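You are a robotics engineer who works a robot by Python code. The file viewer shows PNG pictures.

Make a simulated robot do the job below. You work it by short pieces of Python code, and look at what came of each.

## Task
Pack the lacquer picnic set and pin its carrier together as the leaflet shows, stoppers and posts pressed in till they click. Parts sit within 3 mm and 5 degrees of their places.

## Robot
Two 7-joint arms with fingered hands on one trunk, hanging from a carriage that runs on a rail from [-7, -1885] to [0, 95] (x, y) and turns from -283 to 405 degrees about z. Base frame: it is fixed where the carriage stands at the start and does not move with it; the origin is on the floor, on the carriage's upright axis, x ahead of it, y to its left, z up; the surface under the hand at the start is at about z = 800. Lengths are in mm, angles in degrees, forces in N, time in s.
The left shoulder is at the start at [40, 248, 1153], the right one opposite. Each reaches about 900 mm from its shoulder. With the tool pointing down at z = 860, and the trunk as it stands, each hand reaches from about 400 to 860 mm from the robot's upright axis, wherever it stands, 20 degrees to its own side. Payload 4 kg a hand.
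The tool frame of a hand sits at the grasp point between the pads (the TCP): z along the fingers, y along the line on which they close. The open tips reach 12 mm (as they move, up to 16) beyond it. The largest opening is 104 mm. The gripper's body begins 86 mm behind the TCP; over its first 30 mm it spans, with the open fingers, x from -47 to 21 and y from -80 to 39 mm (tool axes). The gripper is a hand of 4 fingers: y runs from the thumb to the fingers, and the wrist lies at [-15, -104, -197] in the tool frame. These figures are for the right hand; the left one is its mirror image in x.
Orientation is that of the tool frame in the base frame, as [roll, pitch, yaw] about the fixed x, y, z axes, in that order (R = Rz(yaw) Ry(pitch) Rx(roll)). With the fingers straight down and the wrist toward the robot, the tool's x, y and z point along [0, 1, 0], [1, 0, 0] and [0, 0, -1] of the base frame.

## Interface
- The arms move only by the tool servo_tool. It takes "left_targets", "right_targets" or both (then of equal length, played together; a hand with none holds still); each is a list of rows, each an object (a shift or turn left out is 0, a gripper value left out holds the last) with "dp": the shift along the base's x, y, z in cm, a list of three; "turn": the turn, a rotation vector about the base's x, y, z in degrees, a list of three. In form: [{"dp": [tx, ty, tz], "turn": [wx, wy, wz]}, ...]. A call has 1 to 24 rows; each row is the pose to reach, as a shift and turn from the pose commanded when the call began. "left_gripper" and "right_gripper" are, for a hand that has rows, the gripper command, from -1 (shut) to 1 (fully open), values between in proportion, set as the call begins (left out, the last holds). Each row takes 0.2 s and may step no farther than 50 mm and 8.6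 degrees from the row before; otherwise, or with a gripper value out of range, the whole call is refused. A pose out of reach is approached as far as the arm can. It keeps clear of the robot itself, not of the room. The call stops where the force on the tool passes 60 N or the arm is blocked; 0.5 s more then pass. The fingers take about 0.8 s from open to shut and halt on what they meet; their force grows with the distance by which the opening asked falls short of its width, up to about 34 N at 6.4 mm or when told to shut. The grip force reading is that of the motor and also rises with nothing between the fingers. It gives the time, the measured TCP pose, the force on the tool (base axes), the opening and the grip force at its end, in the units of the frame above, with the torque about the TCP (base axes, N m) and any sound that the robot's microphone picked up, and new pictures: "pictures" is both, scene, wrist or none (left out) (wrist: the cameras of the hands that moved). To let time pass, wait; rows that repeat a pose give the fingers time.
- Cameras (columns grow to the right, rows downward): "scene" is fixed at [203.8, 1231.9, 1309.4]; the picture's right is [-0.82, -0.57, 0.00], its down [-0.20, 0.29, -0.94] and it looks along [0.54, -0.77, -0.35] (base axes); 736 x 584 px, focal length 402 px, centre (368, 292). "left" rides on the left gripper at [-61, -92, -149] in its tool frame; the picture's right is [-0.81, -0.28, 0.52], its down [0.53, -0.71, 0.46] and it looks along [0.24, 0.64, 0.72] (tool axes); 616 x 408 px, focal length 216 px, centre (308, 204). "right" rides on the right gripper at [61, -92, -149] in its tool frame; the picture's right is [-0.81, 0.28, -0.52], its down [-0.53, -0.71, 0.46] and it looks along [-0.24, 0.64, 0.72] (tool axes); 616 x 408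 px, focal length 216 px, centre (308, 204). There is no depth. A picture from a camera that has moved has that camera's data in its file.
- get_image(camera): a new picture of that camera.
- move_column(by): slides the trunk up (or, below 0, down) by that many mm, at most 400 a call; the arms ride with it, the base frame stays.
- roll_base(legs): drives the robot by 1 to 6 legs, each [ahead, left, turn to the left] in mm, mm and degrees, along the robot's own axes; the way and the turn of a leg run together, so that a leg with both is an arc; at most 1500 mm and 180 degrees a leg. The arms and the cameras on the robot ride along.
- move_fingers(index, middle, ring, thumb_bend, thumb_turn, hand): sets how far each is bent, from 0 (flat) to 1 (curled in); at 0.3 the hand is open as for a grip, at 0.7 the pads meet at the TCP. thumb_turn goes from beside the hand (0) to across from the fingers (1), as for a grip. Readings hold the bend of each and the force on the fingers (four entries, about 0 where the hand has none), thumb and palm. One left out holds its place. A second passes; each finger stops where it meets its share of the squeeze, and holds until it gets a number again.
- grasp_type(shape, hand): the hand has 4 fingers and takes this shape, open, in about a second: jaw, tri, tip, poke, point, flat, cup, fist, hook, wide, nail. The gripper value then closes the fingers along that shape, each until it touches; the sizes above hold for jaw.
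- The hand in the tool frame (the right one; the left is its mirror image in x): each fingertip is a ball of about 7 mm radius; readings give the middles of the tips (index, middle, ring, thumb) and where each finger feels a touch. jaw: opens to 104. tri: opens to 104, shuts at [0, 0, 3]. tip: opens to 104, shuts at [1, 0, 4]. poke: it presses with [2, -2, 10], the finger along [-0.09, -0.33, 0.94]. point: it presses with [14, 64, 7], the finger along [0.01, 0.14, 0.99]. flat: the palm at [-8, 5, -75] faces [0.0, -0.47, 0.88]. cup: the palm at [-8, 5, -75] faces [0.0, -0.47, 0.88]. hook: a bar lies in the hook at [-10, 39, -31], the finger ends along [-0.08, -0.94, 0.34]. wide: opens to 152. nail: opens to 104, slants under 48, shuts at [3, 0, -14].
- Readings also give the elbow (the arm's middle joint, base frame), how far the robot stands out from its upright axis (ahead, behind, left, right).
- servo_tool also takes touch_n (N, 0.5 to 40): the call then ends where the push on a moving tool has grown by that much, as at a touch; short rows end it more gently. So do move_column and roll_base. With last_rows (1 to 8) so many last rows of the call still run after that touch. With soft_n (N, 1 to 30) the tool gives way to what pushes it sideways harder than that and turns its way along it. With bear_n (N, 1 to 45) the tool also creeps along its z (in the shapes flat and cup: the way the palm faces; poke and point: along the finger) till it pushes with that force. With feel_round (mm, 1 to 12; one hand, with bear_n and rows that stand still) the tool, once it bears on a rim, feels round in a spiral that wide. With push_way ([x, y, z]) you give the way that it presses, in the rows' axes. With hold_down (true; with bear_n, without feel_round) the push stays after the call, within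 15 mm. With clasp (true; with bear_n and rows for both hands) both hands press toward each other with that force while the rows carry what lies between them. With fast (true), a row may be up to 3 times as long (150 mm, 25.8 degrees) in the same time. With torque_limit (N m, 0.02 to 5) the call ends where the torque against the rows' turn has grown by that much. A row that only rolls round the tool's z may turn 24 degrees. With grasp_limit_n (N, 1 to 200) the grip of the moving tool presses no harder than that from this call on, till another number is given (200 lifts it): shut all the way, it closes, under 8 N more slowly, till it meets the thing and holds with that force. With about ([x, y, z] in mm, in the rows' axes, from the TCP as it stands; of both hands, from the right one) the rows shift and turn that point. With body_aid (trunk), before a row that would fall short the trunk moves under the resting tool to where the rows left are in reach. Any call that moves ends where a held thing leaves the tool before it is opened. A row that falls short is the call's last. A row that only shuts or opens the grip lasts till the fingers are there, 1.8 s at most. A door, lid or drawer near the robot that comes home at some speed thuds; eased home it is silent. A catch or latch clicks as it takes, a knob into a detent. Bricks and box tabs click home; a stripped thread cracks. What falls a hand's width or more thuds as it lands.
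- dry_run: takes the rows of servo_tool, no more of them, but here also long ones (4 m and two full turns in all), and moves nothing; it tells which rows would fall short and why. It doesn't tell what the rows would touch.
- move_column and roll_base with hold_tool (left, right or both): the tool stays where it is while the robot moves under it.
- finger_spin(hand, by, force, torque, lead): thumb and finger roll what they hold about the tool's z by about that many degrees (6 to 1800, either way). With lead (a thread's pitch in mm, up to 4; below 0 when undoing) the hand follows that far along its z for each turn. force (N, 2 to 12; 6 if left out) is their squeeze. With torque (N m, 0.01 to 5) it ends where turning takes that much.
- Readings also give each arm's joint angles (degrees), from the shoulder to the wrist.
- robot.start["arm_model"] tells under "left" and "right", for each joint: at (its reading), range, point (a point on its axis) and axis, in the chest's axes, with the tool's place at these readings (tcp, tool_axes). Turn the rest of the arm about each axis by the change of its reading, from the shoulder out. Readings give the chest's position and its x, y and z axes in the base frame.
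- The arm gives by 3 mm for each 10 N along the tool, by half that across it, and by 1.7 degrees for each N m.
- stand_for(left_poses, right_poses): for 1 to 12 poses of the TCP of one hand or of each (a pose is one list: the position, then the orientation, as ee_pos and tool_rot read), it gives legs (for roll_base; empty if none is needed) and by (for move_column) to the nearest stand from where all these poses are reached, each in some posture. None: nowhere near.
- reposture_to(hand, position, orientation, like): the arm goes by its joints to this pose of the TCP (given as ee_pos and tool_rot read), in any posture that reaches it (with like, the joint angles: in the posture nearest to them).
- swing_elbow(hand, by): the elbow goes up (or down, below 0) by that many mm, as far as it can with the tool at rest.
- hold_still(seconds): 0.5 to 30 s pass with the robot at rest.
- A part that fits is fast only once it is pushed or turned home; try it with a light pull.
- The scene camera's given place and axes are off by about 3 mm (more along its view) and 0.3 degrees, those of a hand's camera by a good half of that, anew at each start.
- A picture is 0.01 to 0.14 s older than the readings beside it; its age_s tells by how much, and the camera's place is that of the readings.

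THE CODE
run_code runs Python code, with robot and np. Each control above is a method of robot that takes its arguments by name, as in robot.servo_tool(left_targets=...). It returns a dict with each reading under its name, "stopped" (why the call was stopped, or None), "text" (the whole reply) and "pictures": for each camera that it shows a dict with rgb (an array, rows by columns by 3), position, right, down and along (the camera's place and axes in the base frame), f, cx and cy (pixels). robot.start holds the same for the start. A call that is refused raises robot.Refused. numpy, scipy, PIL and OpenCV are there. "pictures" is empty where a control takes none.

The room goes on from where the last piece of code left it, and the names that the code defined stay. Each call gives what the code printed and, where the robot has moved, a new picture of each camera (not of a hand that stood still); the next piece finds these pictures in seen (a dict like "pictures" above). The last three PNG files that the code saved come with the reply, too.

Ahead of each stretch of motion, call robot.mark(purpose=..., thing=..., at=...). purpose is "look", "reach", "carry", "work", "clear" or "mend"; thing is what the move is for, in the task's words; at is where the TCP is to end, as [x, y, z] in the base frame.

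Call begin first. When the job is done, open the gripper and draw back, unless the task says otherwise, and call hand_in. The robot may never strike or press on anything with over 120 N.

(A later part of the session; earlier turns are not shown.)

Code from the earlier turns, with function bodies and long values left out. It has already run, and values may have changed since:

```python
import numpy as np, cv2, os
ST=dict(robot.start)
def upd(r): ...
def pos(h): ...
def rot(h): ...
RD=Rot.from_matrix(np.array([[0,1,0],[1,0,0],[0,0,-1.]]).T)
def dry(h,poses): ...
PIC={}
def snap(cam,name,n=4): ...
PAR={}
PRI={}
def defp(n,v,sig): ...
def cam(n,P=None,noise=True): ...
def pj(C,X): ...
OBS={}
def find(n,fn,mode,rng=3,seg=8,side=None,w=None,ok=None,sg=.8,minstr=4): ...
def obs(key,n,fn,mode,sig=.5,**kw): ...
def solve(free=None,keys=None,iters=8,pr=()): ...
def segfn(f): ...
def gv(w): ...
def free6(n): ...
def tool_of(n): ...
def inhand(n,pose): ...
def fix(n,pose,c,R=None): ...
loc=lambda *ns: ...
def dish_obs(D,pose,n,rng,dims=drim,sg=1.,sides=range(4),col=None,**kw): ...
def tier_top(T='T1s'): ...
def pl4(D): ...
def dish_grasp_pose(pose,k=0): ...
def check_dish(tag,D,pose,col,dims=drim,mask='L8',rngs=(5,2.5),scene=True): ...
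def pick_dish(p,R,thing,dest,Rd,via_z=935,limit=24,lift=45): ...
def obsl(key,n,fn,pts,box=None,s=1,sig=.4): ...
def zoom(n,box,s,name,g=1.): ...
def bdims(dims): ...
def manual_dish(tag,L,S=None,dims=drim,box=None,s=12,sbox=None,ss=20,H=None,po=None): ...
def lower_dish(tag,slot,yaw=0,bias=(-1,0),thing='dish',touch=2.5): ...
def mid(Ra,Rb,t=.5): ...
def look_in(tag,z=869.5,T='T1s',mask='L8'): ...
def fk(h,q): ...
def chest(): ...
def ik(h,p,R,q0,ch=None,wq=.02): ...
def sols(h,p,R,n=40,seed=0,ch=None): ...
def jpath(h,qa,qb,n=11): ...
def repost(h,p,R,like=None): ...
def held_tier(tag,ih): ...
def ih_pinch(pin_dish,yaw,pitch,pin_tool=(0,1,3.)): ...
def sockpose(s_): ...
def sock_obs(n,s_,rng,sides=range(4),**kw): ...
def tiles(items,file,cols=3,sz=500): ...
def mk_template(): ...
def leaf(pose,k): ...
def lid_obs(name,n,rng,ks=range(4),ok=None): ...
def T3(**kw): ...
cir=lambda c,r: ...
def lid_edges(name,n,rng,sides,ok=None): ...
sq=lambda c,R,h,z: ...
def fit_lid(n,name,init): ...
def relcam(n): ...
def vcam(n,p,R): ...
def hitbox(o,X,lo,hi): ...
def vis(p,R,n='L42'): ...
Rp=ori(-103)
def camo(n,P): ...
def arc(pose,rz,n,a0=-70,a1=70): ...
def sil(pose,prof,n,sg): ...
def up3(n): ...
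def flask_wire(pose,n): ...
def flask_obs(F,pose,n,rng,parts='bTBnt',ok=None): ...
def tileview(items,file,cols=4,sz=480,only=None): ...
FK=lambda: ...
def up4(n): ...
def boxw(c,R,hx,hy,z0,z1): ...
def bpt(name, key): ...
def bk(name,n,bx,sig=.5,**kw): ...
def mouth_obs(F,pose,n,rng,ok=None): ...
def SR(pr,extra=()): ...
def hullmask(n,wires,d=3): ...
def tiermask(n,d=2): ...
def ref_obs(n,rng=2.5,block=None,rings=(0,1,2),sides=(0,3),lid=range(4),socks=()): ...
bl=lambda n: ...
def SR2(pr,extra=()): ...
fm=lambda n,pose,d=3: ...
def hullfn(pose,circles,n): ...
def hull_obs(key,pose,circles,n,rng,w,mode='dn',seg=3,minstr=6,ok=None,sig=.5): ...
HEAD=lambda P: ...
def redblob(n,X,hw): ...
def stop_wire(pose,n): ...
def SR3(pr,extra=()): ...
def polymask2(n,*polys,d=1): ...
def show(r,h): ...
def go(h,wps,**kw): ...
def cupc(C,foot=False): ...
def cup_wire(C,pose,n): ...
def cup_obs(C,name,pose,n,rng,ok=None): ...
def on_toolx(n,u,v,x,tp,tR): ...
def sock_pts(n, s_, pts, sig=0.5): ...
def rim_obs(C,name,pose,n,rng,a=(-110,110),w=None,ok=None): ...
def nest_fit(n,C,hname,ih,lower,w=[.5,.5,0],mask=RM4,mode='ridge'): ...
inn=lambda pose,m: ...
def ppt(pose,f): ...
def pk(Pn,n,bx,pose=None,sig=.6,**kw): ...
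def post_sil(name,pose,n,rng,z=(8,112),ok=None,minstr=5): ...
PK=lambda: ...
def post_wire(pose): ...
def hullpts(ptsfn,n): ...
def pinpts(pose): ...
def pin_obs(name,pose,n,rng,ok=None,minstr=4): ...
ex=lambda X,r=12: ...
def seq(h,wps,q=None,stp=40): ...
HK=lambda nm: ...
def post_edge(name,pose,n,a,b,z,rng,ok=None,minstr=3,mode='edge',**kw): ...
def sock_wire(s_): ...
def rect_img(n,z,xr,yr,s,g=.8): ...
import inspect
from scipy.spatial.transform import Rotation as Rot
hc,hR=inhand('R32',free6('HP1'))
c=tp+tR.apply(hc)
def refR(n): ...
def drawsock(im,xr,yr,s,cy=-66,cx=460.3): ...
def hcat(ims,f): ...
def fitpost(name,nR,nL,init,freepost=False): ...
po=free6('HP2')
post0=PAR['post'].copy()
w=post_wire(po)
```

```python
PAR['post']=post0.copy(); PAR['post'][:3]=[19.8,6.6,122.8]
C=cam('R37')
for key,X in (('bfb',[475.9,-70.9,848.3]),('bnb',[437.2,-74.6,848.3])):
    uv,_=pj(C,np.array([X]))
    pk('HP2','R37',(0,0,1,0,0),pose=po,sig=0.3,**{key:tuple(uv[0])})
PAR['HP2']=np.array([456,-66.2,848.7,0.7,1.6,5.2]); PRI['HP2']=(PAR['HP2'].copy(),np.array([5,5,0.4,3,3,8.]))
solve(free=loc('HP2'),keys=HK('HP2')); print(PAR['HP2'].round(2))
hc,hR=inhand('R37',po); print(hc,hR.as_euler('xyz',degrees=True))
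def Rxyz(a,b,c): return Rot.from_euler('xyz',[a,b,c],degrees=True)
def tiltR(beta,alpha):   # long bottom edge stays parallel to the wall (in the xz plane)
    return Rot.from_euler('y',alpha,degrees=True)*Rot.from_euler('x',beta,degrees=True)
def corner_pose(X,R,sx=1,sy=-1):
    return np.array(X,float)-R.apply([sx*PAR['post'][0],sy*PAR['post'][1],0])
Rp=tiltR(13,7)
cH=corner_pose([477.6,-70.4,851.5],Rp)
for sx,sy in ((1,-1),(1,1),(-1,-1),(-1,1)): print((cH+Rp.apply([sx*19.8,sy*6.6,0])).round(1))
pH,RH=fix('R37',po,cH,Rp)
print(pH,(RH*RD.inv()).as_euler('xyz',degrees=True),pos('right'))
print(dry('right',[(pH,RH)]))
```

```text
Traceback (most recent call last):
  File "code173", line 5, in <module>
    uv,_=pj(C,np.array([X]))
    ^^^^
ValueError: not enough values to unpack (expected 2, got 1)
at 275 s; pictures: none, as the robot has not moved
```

```python
C=cam('R37')
for key,X in (('bfb',[475.9,-70.9,848.3]),('bnb',[437.2,-74.6,848.3])):
    uv=pj(C,np.array([X]))
    pk('HP2','R37',(0,0,1,0,0),pose=po,sig=0.3,**{key:tuple(uv[0])})
PAR['HP2']=np.array([456,-66.2,848.7,0.7,1.6,5.2]); PRI['HP2']=(PAR['HP2'].copy(),np.array([5,5,0.4,3,3,8.]))
solve(free=loc('HP2'),keys=HK('HP2')); print(PAR['HP2'].round(2))
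hc,hR=inhand('R37',po); print(hc,hR.as_euler('xyz',degrees=True))
def Rxyz(a,b,c): return Rot.from_euler('xyz',[a,b,c],degrees=True)
def tiltR(beta,alpha):   # long bottom edge stays parallel to the wall (in the xz plane)
    return Rot.from_euler('y',alpha,degrees=True)*Rot.from_euler('x',beta,degrees=True)
def corner_pose(X,R,sx=1,sy=-1):
    return np.array(X,float)-R.apply([sx*PAR['post'][0],sy*PAR['post'][1],0])
Rp=tiltR(13,7)
cH=corner_pose([477.6,-70.4,851.5],Rp)
for sx,sy in ((1,-1),(1,1),(-1,-1),(-1,1)): print((cH+Rp.apply([sx*19.8,sy*6.6,0])).round(1))
pH,RH=fix('R37',po,cH,Rp)
print(pH,(RH*RD.inv()).as_euler('xyz',degrees=True),pos('right'))
print(dry('right',[(pH,RH)]))
```

```text
bad [('HP2e-1-1', 'R37', 0.25, 0.95), ('HP2e-11', 'L69', -0.64, 0.82)]
[455.8 -66.2 849.1   0.6   1.6   5.1]
[  1.7  -6.2 117.5] [179.8   0.1 170.7]
[477.6 -70.4 851.5]
[478.  -57.5 854.4]
[438.3 -70.4 856.3]
[438.7 -57.5 859.3]
[474.5 -85.8 969.5] [  9.3 -11.7  78.9] [460.9 -62.4 966.1]
every row is in reach
right fingertips at the last pose, as now bent (base frame): [[462.0, -79.0, 969.0], [483.0, -78.0, 966.0], [506.0, -108.0, 1029.0], [469.0, -101.0, 964.0]]
at 275 s; pictures: scene
```

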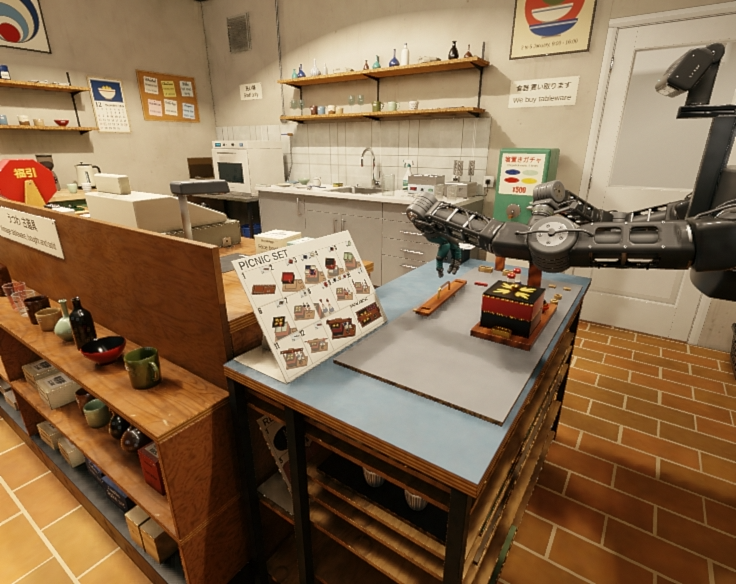

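```python
robot.mark(purpose="mend",thing="right post",at=list(np.round(pH,1)))
p0=pos('right').copy(); R0_=rot('right')
r=go('right',[(p0+[0,0,4.5],R0_),(pH+[0,0,0.5],RH)],step=10,astep=4,blend=3,hold=1)
print(ST['right_fingertips'])
snap('right','R38'); snap('left','L70')
refR('R38')
tp,tR=tool_of('R38'); c=tp+tR.apply(hc); R_=tR*hR
print('foot',c,R_.as_euler('xyz',degrees=True), 'corner',c+R_.apply([19.8,-6.6,0]))
defp('HP3',np.r_[c,R_.as_rotvec(degrees=True)],[3,3,1,2,2,3])
w=post_wire(free6('HP3'))
tileview([('R38',c+[0,0,90],75,w),('R38',c,40,w+sock_wire(-1)),('L70',c+[10,-20,100],60,w),('R38',c,40,[])],'z2.png',2,750,only='HP3')
```

```text
right pos [474.2 -85.7 969.3] rot [15.6 -3.3 79.3] F [0.3, -0.4, -1.2] T [0.0, -0.02, -0.03] w 4.2 ff [11.2, 4.7, 0.0, 0.1, 16.0, 0.1] stop None t 276.2
   > right_touch: [[12.8, 0.4, 4.2], [-7.7, 3.9, 4.7], -, [2.6, -11.5, 3.0]]
[[12.7, 4.0, 3.5], [-8.0, 8.9, 3.9], [-26.0, -4.5, -65.6], [1.8, -17.0, 4.8]]
bad [('LIDsleaf1', 'R38', -0.7, 1.53), ('LIDsleaf2', 'R38', -0.41, 0.98)]
bad []
R38 [-0.6  0.1 -1.3 -0.1  0.1  0.1]
foot [456.7 -65.2 853.3] [12.6  7.  -0.1] corner [476.1 -71.7 849.5]
at 276 s; pictures: scene, right, z2.png
```

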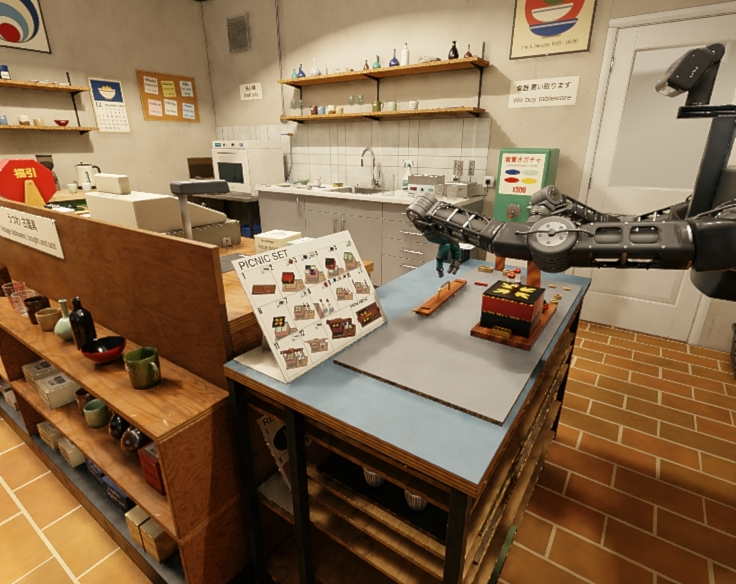

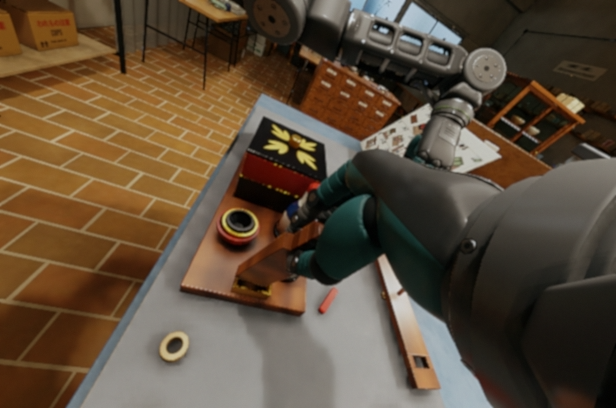

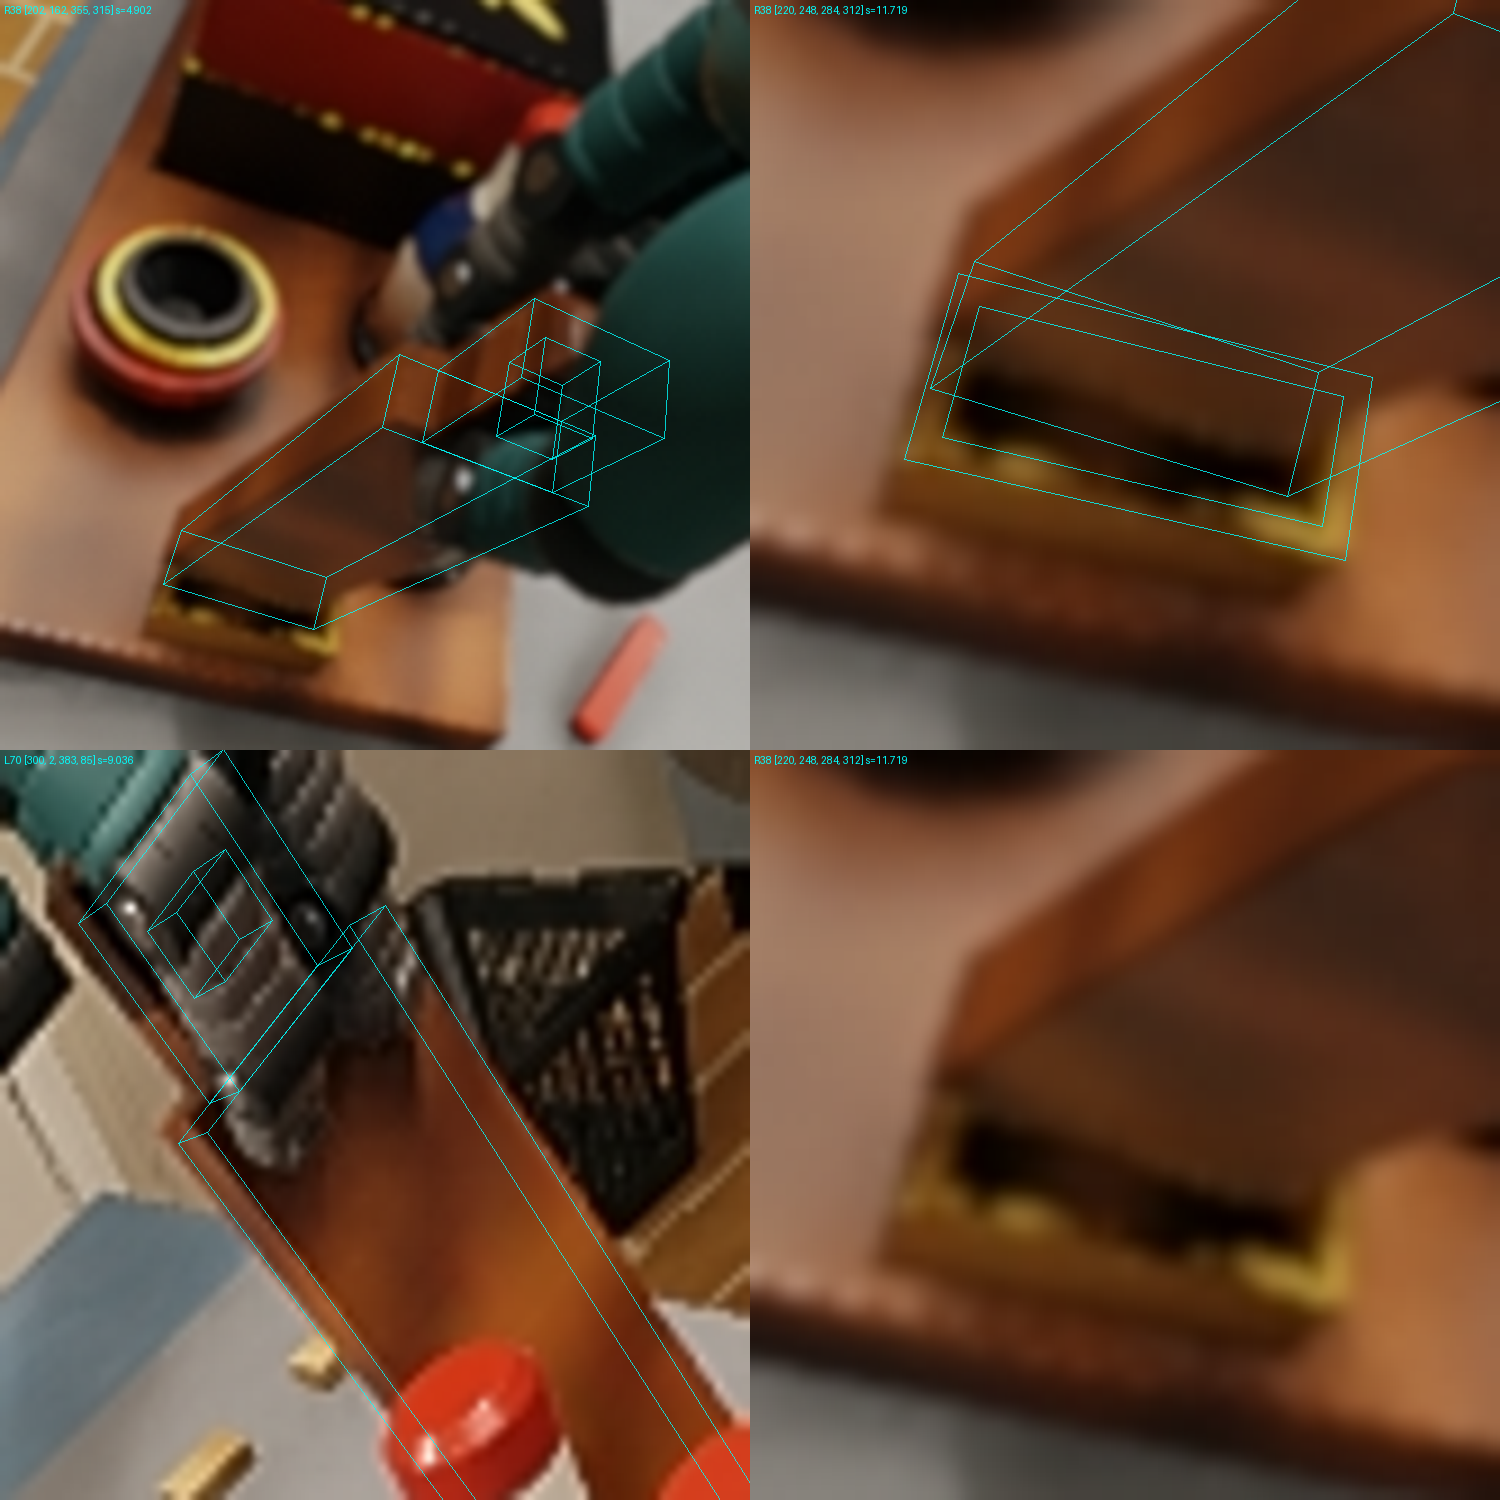

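```python
zoom('R38',(275,215,325,260),18,'z1.png',0.7)
zoom('L70',(305,25,345,65),20,'z2.png',0.7)
zoom('R38',(225,255,285,305),16,'z3.png',0.6)
```

```text
at 276 s; pictures: z1.png, z2.png, z3.png
```

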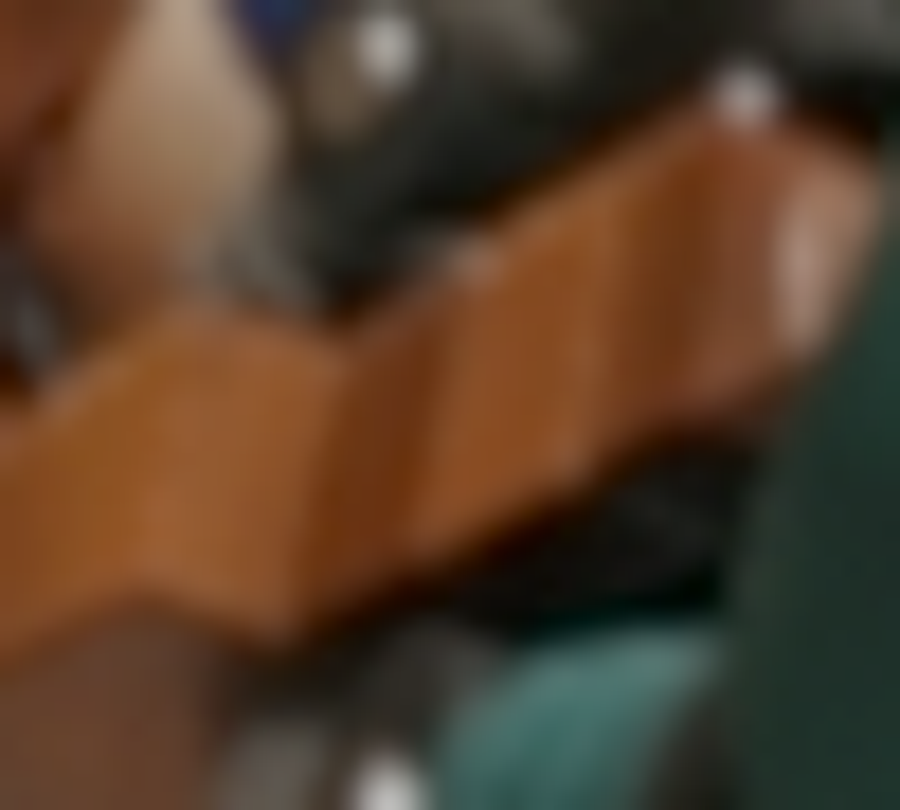

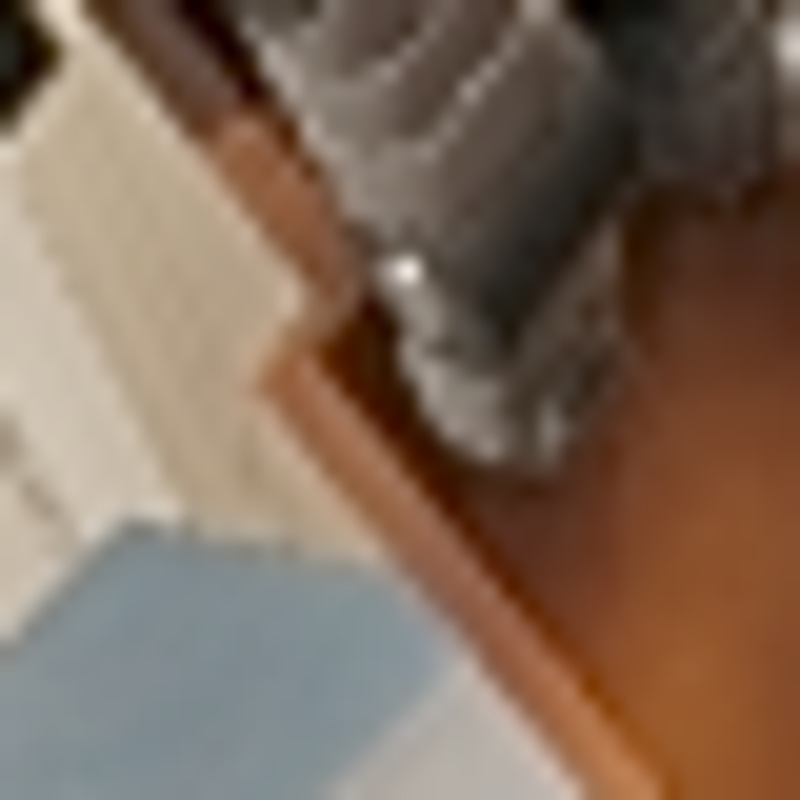

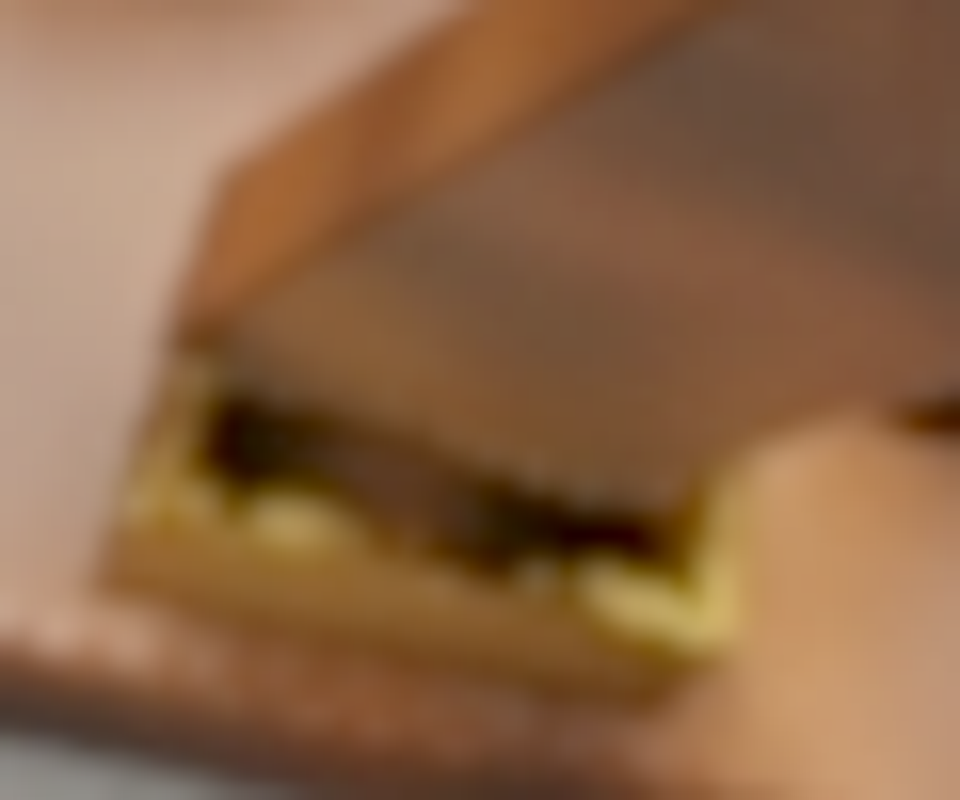

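```python
po=free6('HP3')
pk('HP3','R38',(275,215,18,0,0),pose=po,sn=(185,303),snb=(133,595),rn=(350,345),rnb=(293,648))
pk('HP3','L70',(305,25,20,0,0),pose=po,sfb=(252,385),sf=(308,352))
pk('HP3','R38',(225,255,16,0,0),pose=po,bn=(220,178),bnb=(166,365),sig=0.7)
for rng in (4,2):
    lid_obs('LIDs','L70',rng)
    flask_obs('HFB',up3('FB'),'L70',rng,parts='b')
    solve(free=loc('n_L70'),keys=[k for k in OBS if k[1]=='L70' and not k[0].startswith('HP3')])
print(PAR['n_L70'])
solve(free=loc('HP3'),keys=HK('HP3')); print(PAR['HP3'].round(2))
def post_bot(name,po,n,a,b,rng,**kw):
    def fn(P,t):
        c_,R_=po(P); hx,hy=P['post'][:2]
        A=np.array([a[0]*hx,a[1]*hy,0]); B=np.array([b[0]*hx,b[1]*hy,0])
        return c_+(A+np.outer(0.12+0.76*np.atleast_1d(t),B-A))@R_.T
    return fn
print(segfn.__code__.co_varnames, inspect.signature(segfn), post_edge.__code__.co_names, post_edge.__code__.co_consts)
o=OBS[('HP2e-11','R37')]; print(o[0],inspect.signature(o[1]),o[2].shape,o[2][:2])
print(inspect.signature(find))
```

```text
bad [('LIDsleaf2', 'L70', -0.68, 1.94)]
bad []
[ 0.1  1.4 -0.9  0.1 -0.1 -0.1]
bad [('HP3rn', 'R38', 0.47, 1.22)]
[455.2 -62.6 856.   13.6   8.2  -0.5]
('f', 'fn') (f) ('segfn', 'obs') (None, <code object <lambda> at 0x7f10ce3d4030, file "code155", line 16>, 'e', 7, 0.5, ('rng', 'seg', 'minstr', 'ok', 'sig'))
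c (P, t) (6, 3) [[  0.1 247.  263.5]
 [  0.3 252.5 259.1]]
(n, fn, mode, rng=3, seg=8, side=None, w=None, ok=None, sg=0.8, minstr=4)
at 276 s; pictures: none, as the robot has not moved
```

```python
def post_bot(name,po,n,a,b,rng,minstr=2,sig=0.4):
    def fn(P,t):
        c_,R_=po(P); hx,hy=P['post'][:2]
        A=np.array([a[0]*hx,a[1]*hy,0]); B=np.array([b[0]*hx,b[1]*hy,0])
        return c_+(A+np.outer(0.12+0.76*np.atleast_1d(t),B-A))@R_.T
    obs(name+'bot%d%d%d%d'%(a+b),n,fn,'edge',sig=sig,rng=rng,seg=4,minstr=minstr)
for rng in (2.5,1.5):
    nR,nL='R38','L70'
    post_edge('HP3',po,nR,-1,1,(5,105),rng)
    post_edge('HP3',po,nR,-1,-1,(8,112),rng,minstr=1.5)
    post_edge('HP3',po,nR,1,-1,(14,40),rng,minstr=2)
    post_edge('HP3',po,nL,1,-1,(60,118),rng)
    post_edge('HP3',po,nL,1,1,(70,118),rng)
    post_edge('HP3',po,nL,-1,1,(45,100),rng)
    post_bot('HP3',po,nR,(-1,-1),(1,-1),rng)
    post_bot('HP3',po,nR,(-1,-1),(-1,1),rng)
    solve(free=loc('HP3'),keys=HK('HP3')); print(PAR['HP3'].round(2))
c,Rm=po(PAR); R_=Rot.from_matrix(Rm)
print(R_.as_euler('xyz',degrees=True))
for sx,sy in ((1,-1),(1,1),(-1,-1),(-1,1)): print((c+R_.apply([sx*19.8,sy*6.6,0])).round(1))
w=post_wire(po)
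tileview([('R38',c+[0,0,90],75,w),('R38',c,40,w+sock_wire(-1)),('L70',c+[10,-20,100],60,w),('R38',c,40,[])],'z2.png',2,750,only='HP3')
hcat([drawsock(rect_img('R38',848.3,(428,492),(-88,-48),14,0.6),(428,492),(-88,-48),14),rect_img('R38',848.3,(428,492),(-88,-48),14,0.6)],'z1.png')
```

```text
bad [('HP3snb', 'R38', -0.8, 1.06), ('HP3rn', 'R38', 0.36, 1.01)]
[454.  -62.4 856.1  13.6   8.9  -2.4]
bad [('HP3snb', 'R38', -0.76, 1.03), ('HP3rn', 'R38', 0.35, 1.01)]
[453.9 -62.4 856.1  13.6   8.9  -2.2]
[13.5  9.1 -1.2]
[473.1 -69.2 851.5]
[473.9 -56.4 854.5]
[434.  -68.4 857.7]
[434.8 -55.6 860.7]
at 276 s; pictures: z2.png, z1.png
```

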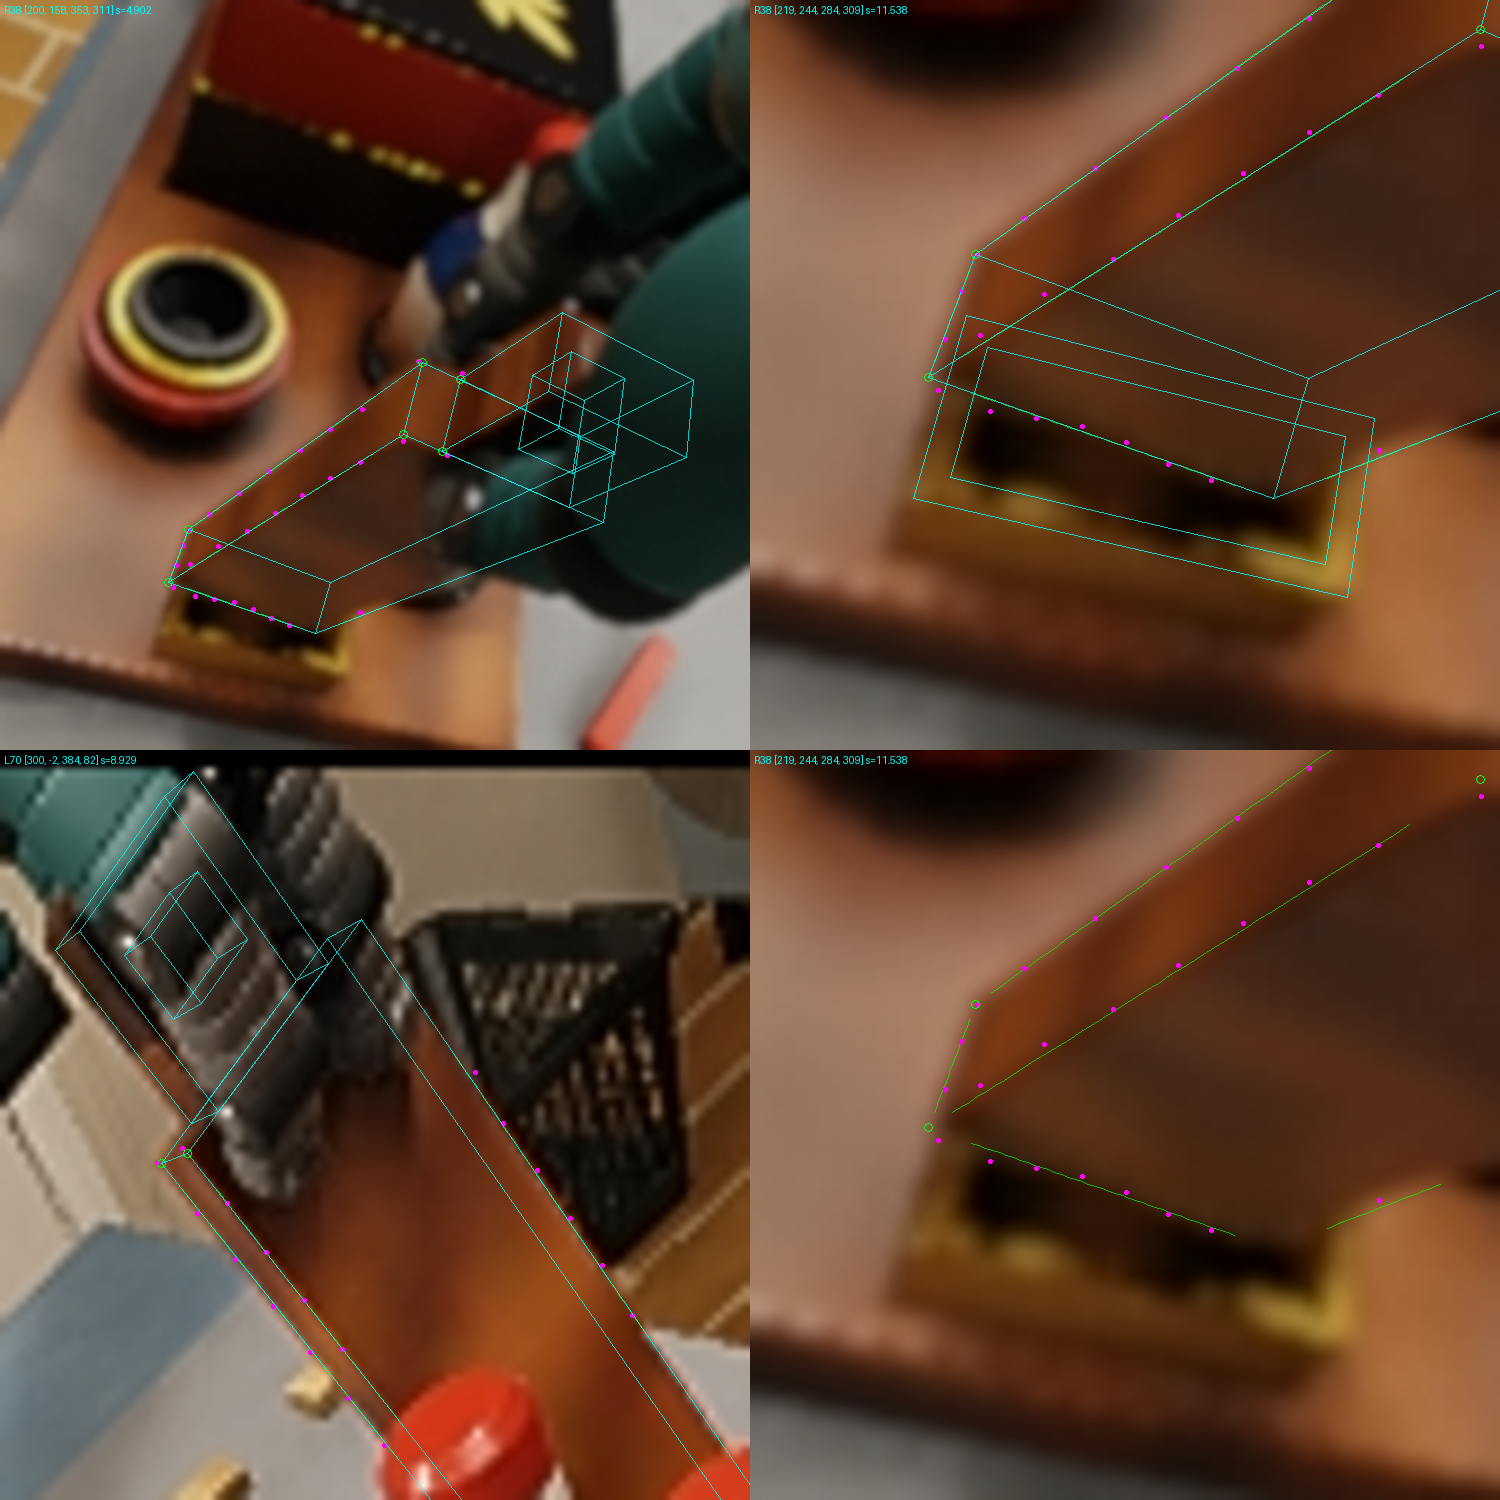

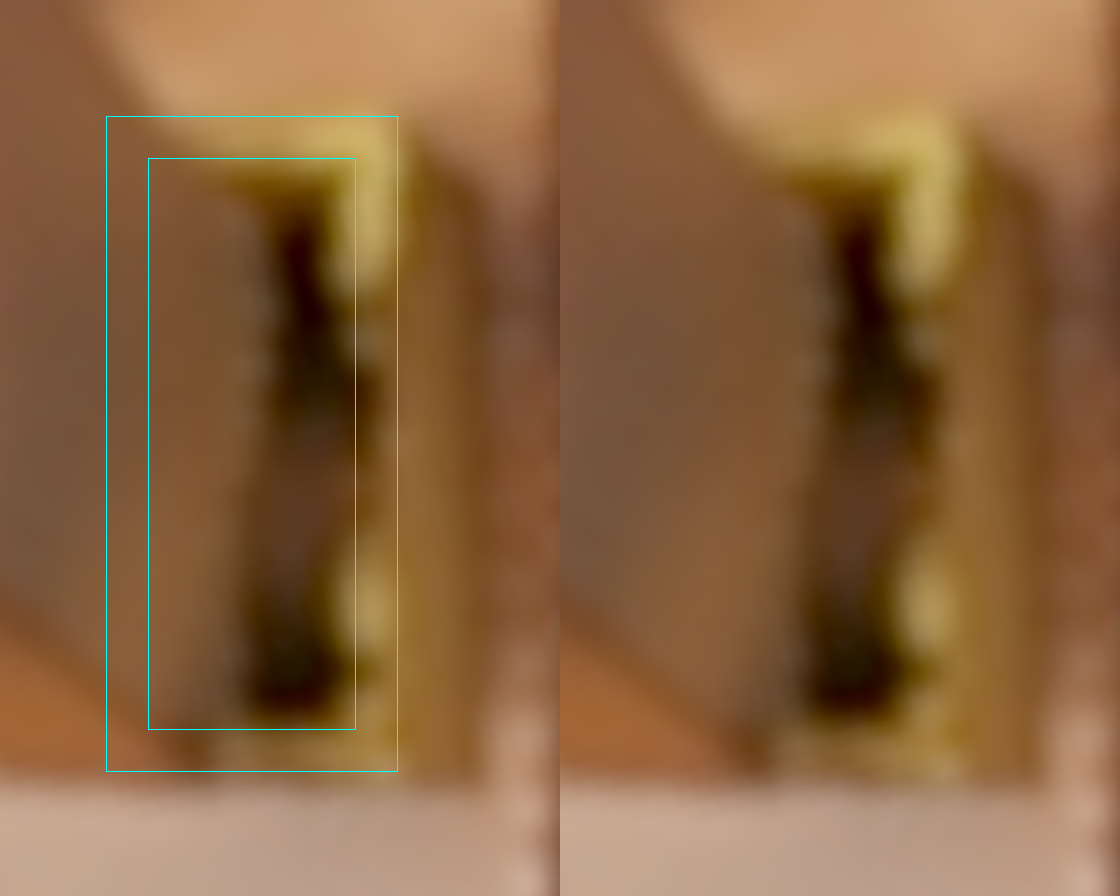

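```python
def shoulder_in_hand(n,po):
    hc_,hR_=inhand(n,po); return hc_+hR_.apply([0,0,PAR['post'][2]])
print(shoulder_in_hand('R37',free6('HP2')),shoulder_in_hand('R38',free6('HP3')))
# compromise in depth: slide the fit 0.8 mm along the camera ray
po=free6('HP3'); c,Rm=po(PAR)
camp=np.array(PIC['R38']['position']); d=(c-camp)/np.linalg.norm(c-camp)
PAR['HP3'][:3]+=0.9*d+[0.8,0,0]
c,Rm=po(PAR); print('corner now',c+Rm@np.array([19.8,-6.6,0]))
def edge_pose(Q,s,R,sx=1,sy=-1):
    return corner_pose(np.array(Q,float)-R.apply([0,0,s]),R,sx,sy)
Q=np.array([480.7,-73.4,848.3])
Rf=tiltR(13.5,9)
W=[(corner_pose([475.8,-70.0,848.7],Rf),Rf),(corner_pose([479.3,-74.3,845.5],Rf),Rf),(edge_pose(Q+[1.8,-2.0,0],6,tiltR(12,8.5)),tiltR(12,8.5))]
wps=[fix('R38',po,c_,R__) for c_,R__ in W]
for p_,R__ in wps: print(p_,(R__*RD.inv()).as_euler('xyz',degrees=True))
print(pos('right'))
robot.mark(purpose="carry",thing="right post",at=list(np.round(wps[-1][0],1)))
r=go('right',wps,step=2.6,astep=2,blend=0.5,ease=False,touch_n=3)
print(ST['right_fingertips'])
snap('right','R39'); refR('R39')
hcat([drawsock(rect_img('R39',848.3,(428,492),(-88,-48),14,0.6),(428,492),(-88,-48),14),rect_img('R39',848.3,(428,492),(-88,-48),14,0.6)],'z1.png')
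zoom('R39',(215,245,295,310),12,'z3.png',0.6)
```

```text
[ 2.  -5.9 -5.3] [ 1.5 -4.7 -6.9]
corner now [474.  -68.8 850.7]
[476.2 -86.9 967.3] [  9.1 -11.5  80.1]
[479.7 -91.2 964.1] [  9.1 -11.5  80.1]
[481.1 -88.  961.5] [  8.4 -10.1  80.4]
[474.2 -85.7 969.3]
right pos [480.8 -88.3 962.7] rot [14.1 -2.3 81. ] F [-0.3, 0.2, 0.2] T [0.0, -0.01, 0.04] w 4.7 ff [10.9, 4.7, 0.0, 0.0, 15.6, 0.0] stop stopped in row 6 (right hand): the force on the tool changed by as much as was asked; the commanded pose now lies on the row's line, as far along as the tool got t 278.3
   > right_touch: [[7.5, 3.5, 5.0], [-9.2, 0.9, 3.1], -, [4.1, -12.0, 2.7]]
[[8.6, 7.3, 4.7], [-9.6, 4.9, 2.5], [-26.0, -4.5, -65.6], [5.3, -17.1, 4.0]]
bad [('LIDsleaf1', 'R39', 0.29, 1.63), ('LIDsleaf2', 'R39', -0.47, 0.96), ('NAh', 'R39', 0.02, 0.87)]
bad []
R39 [-0.4  0.7 -0.7  0.   0.1  0. ]
at 278 s; pictures: scene, right, z1.png, z3.png
```

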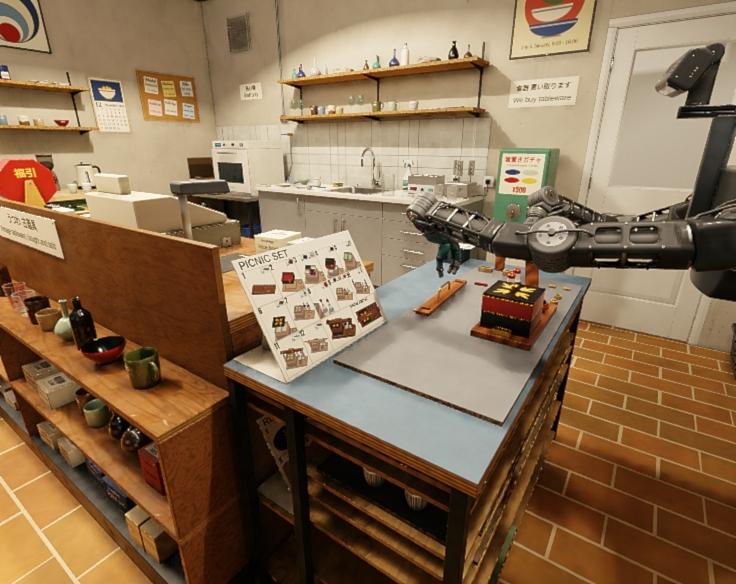

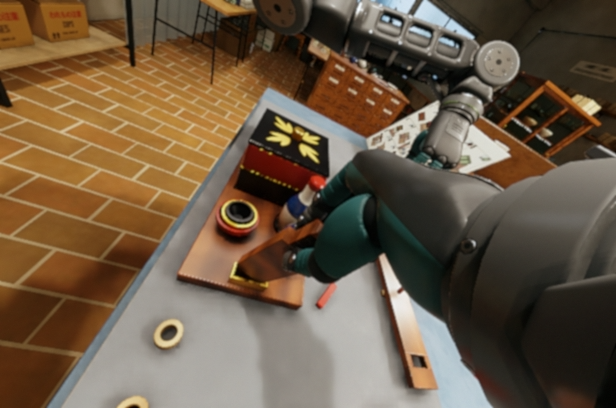

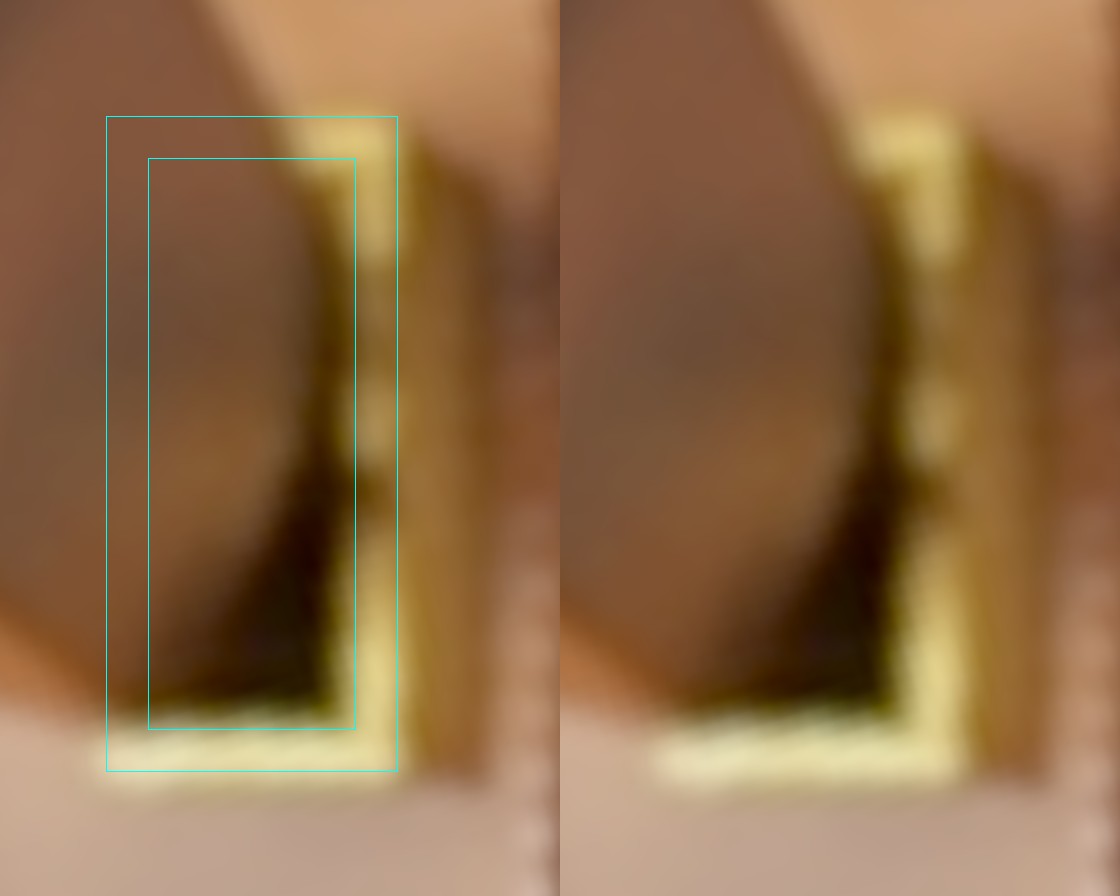

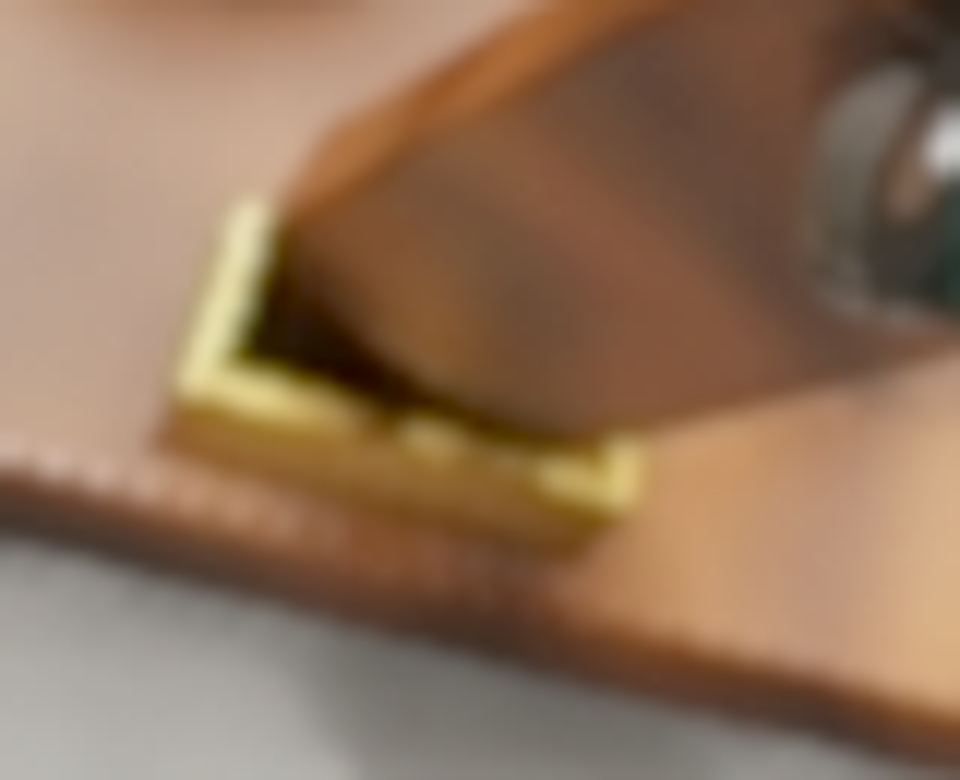

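```python
print(ST['right_bend'])
robot.mark(purpose="mend",thing="right post",at=list(np.round(pos('right'),1)))
r=upd(robot.move_fingers(hand='right',index=0.70,middle=0.70,thumb_bend=0.74))
for k in ['stopped','right_ee_pos','right_force','right_bend','right_finger forces','right_fingertips','right_touch','right_gripper_width','right_grip_force','right_shape']: print(k,ST.get(k))
snap('right','R40'); refR('R40')
hcat([drawsock(rect_img('R40',848.3,(428,492),(-88,-48),14,0.6),(428,492),(-88,-48),14),rect_img('R40',848.3,(428,492),(-88,-48),14,0.6)],'z1.png')
zoom('R40',(215,200,335,310),8,'z3.png',0.6)
```

```text
[0.69, 0.71, 1.0, 0.65, 0.99]
stopped None
right_ee_pos [480.7, -88.4, 962.4]
right_force [-0.7, -1.2, -0.1]
right_bend [0.67, 0.71, 1.0, 0.67, 1.0]
right_finger forces [0.2, 3.4, 0.1, 0.0, 3.8, 0.0]
right_fingertips [[7.5, 9.3, 5.3], [-9.0, 5.9, 3.2], [-26.0, -4.5, -65.6], [0.6, -18.4, 3.5]]
right_touch [None, [-9.6, 0.6, 2.2], None, [-0.1, -11.3, 3.9]]
right_gripper_width 13.0
right_grip_force 3.4
right_shape fingers
bad [('LIDsleaf1', 'R40', 0.27, 1.62), ('LIDsleaf2', 'R40', -0.45, 0.98)]
bad []
R40 [-0.5  0.8 -0.7  0.   0.1  0.1]
at 279 s; pictures: scene, right, z1.png, z3.png
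```

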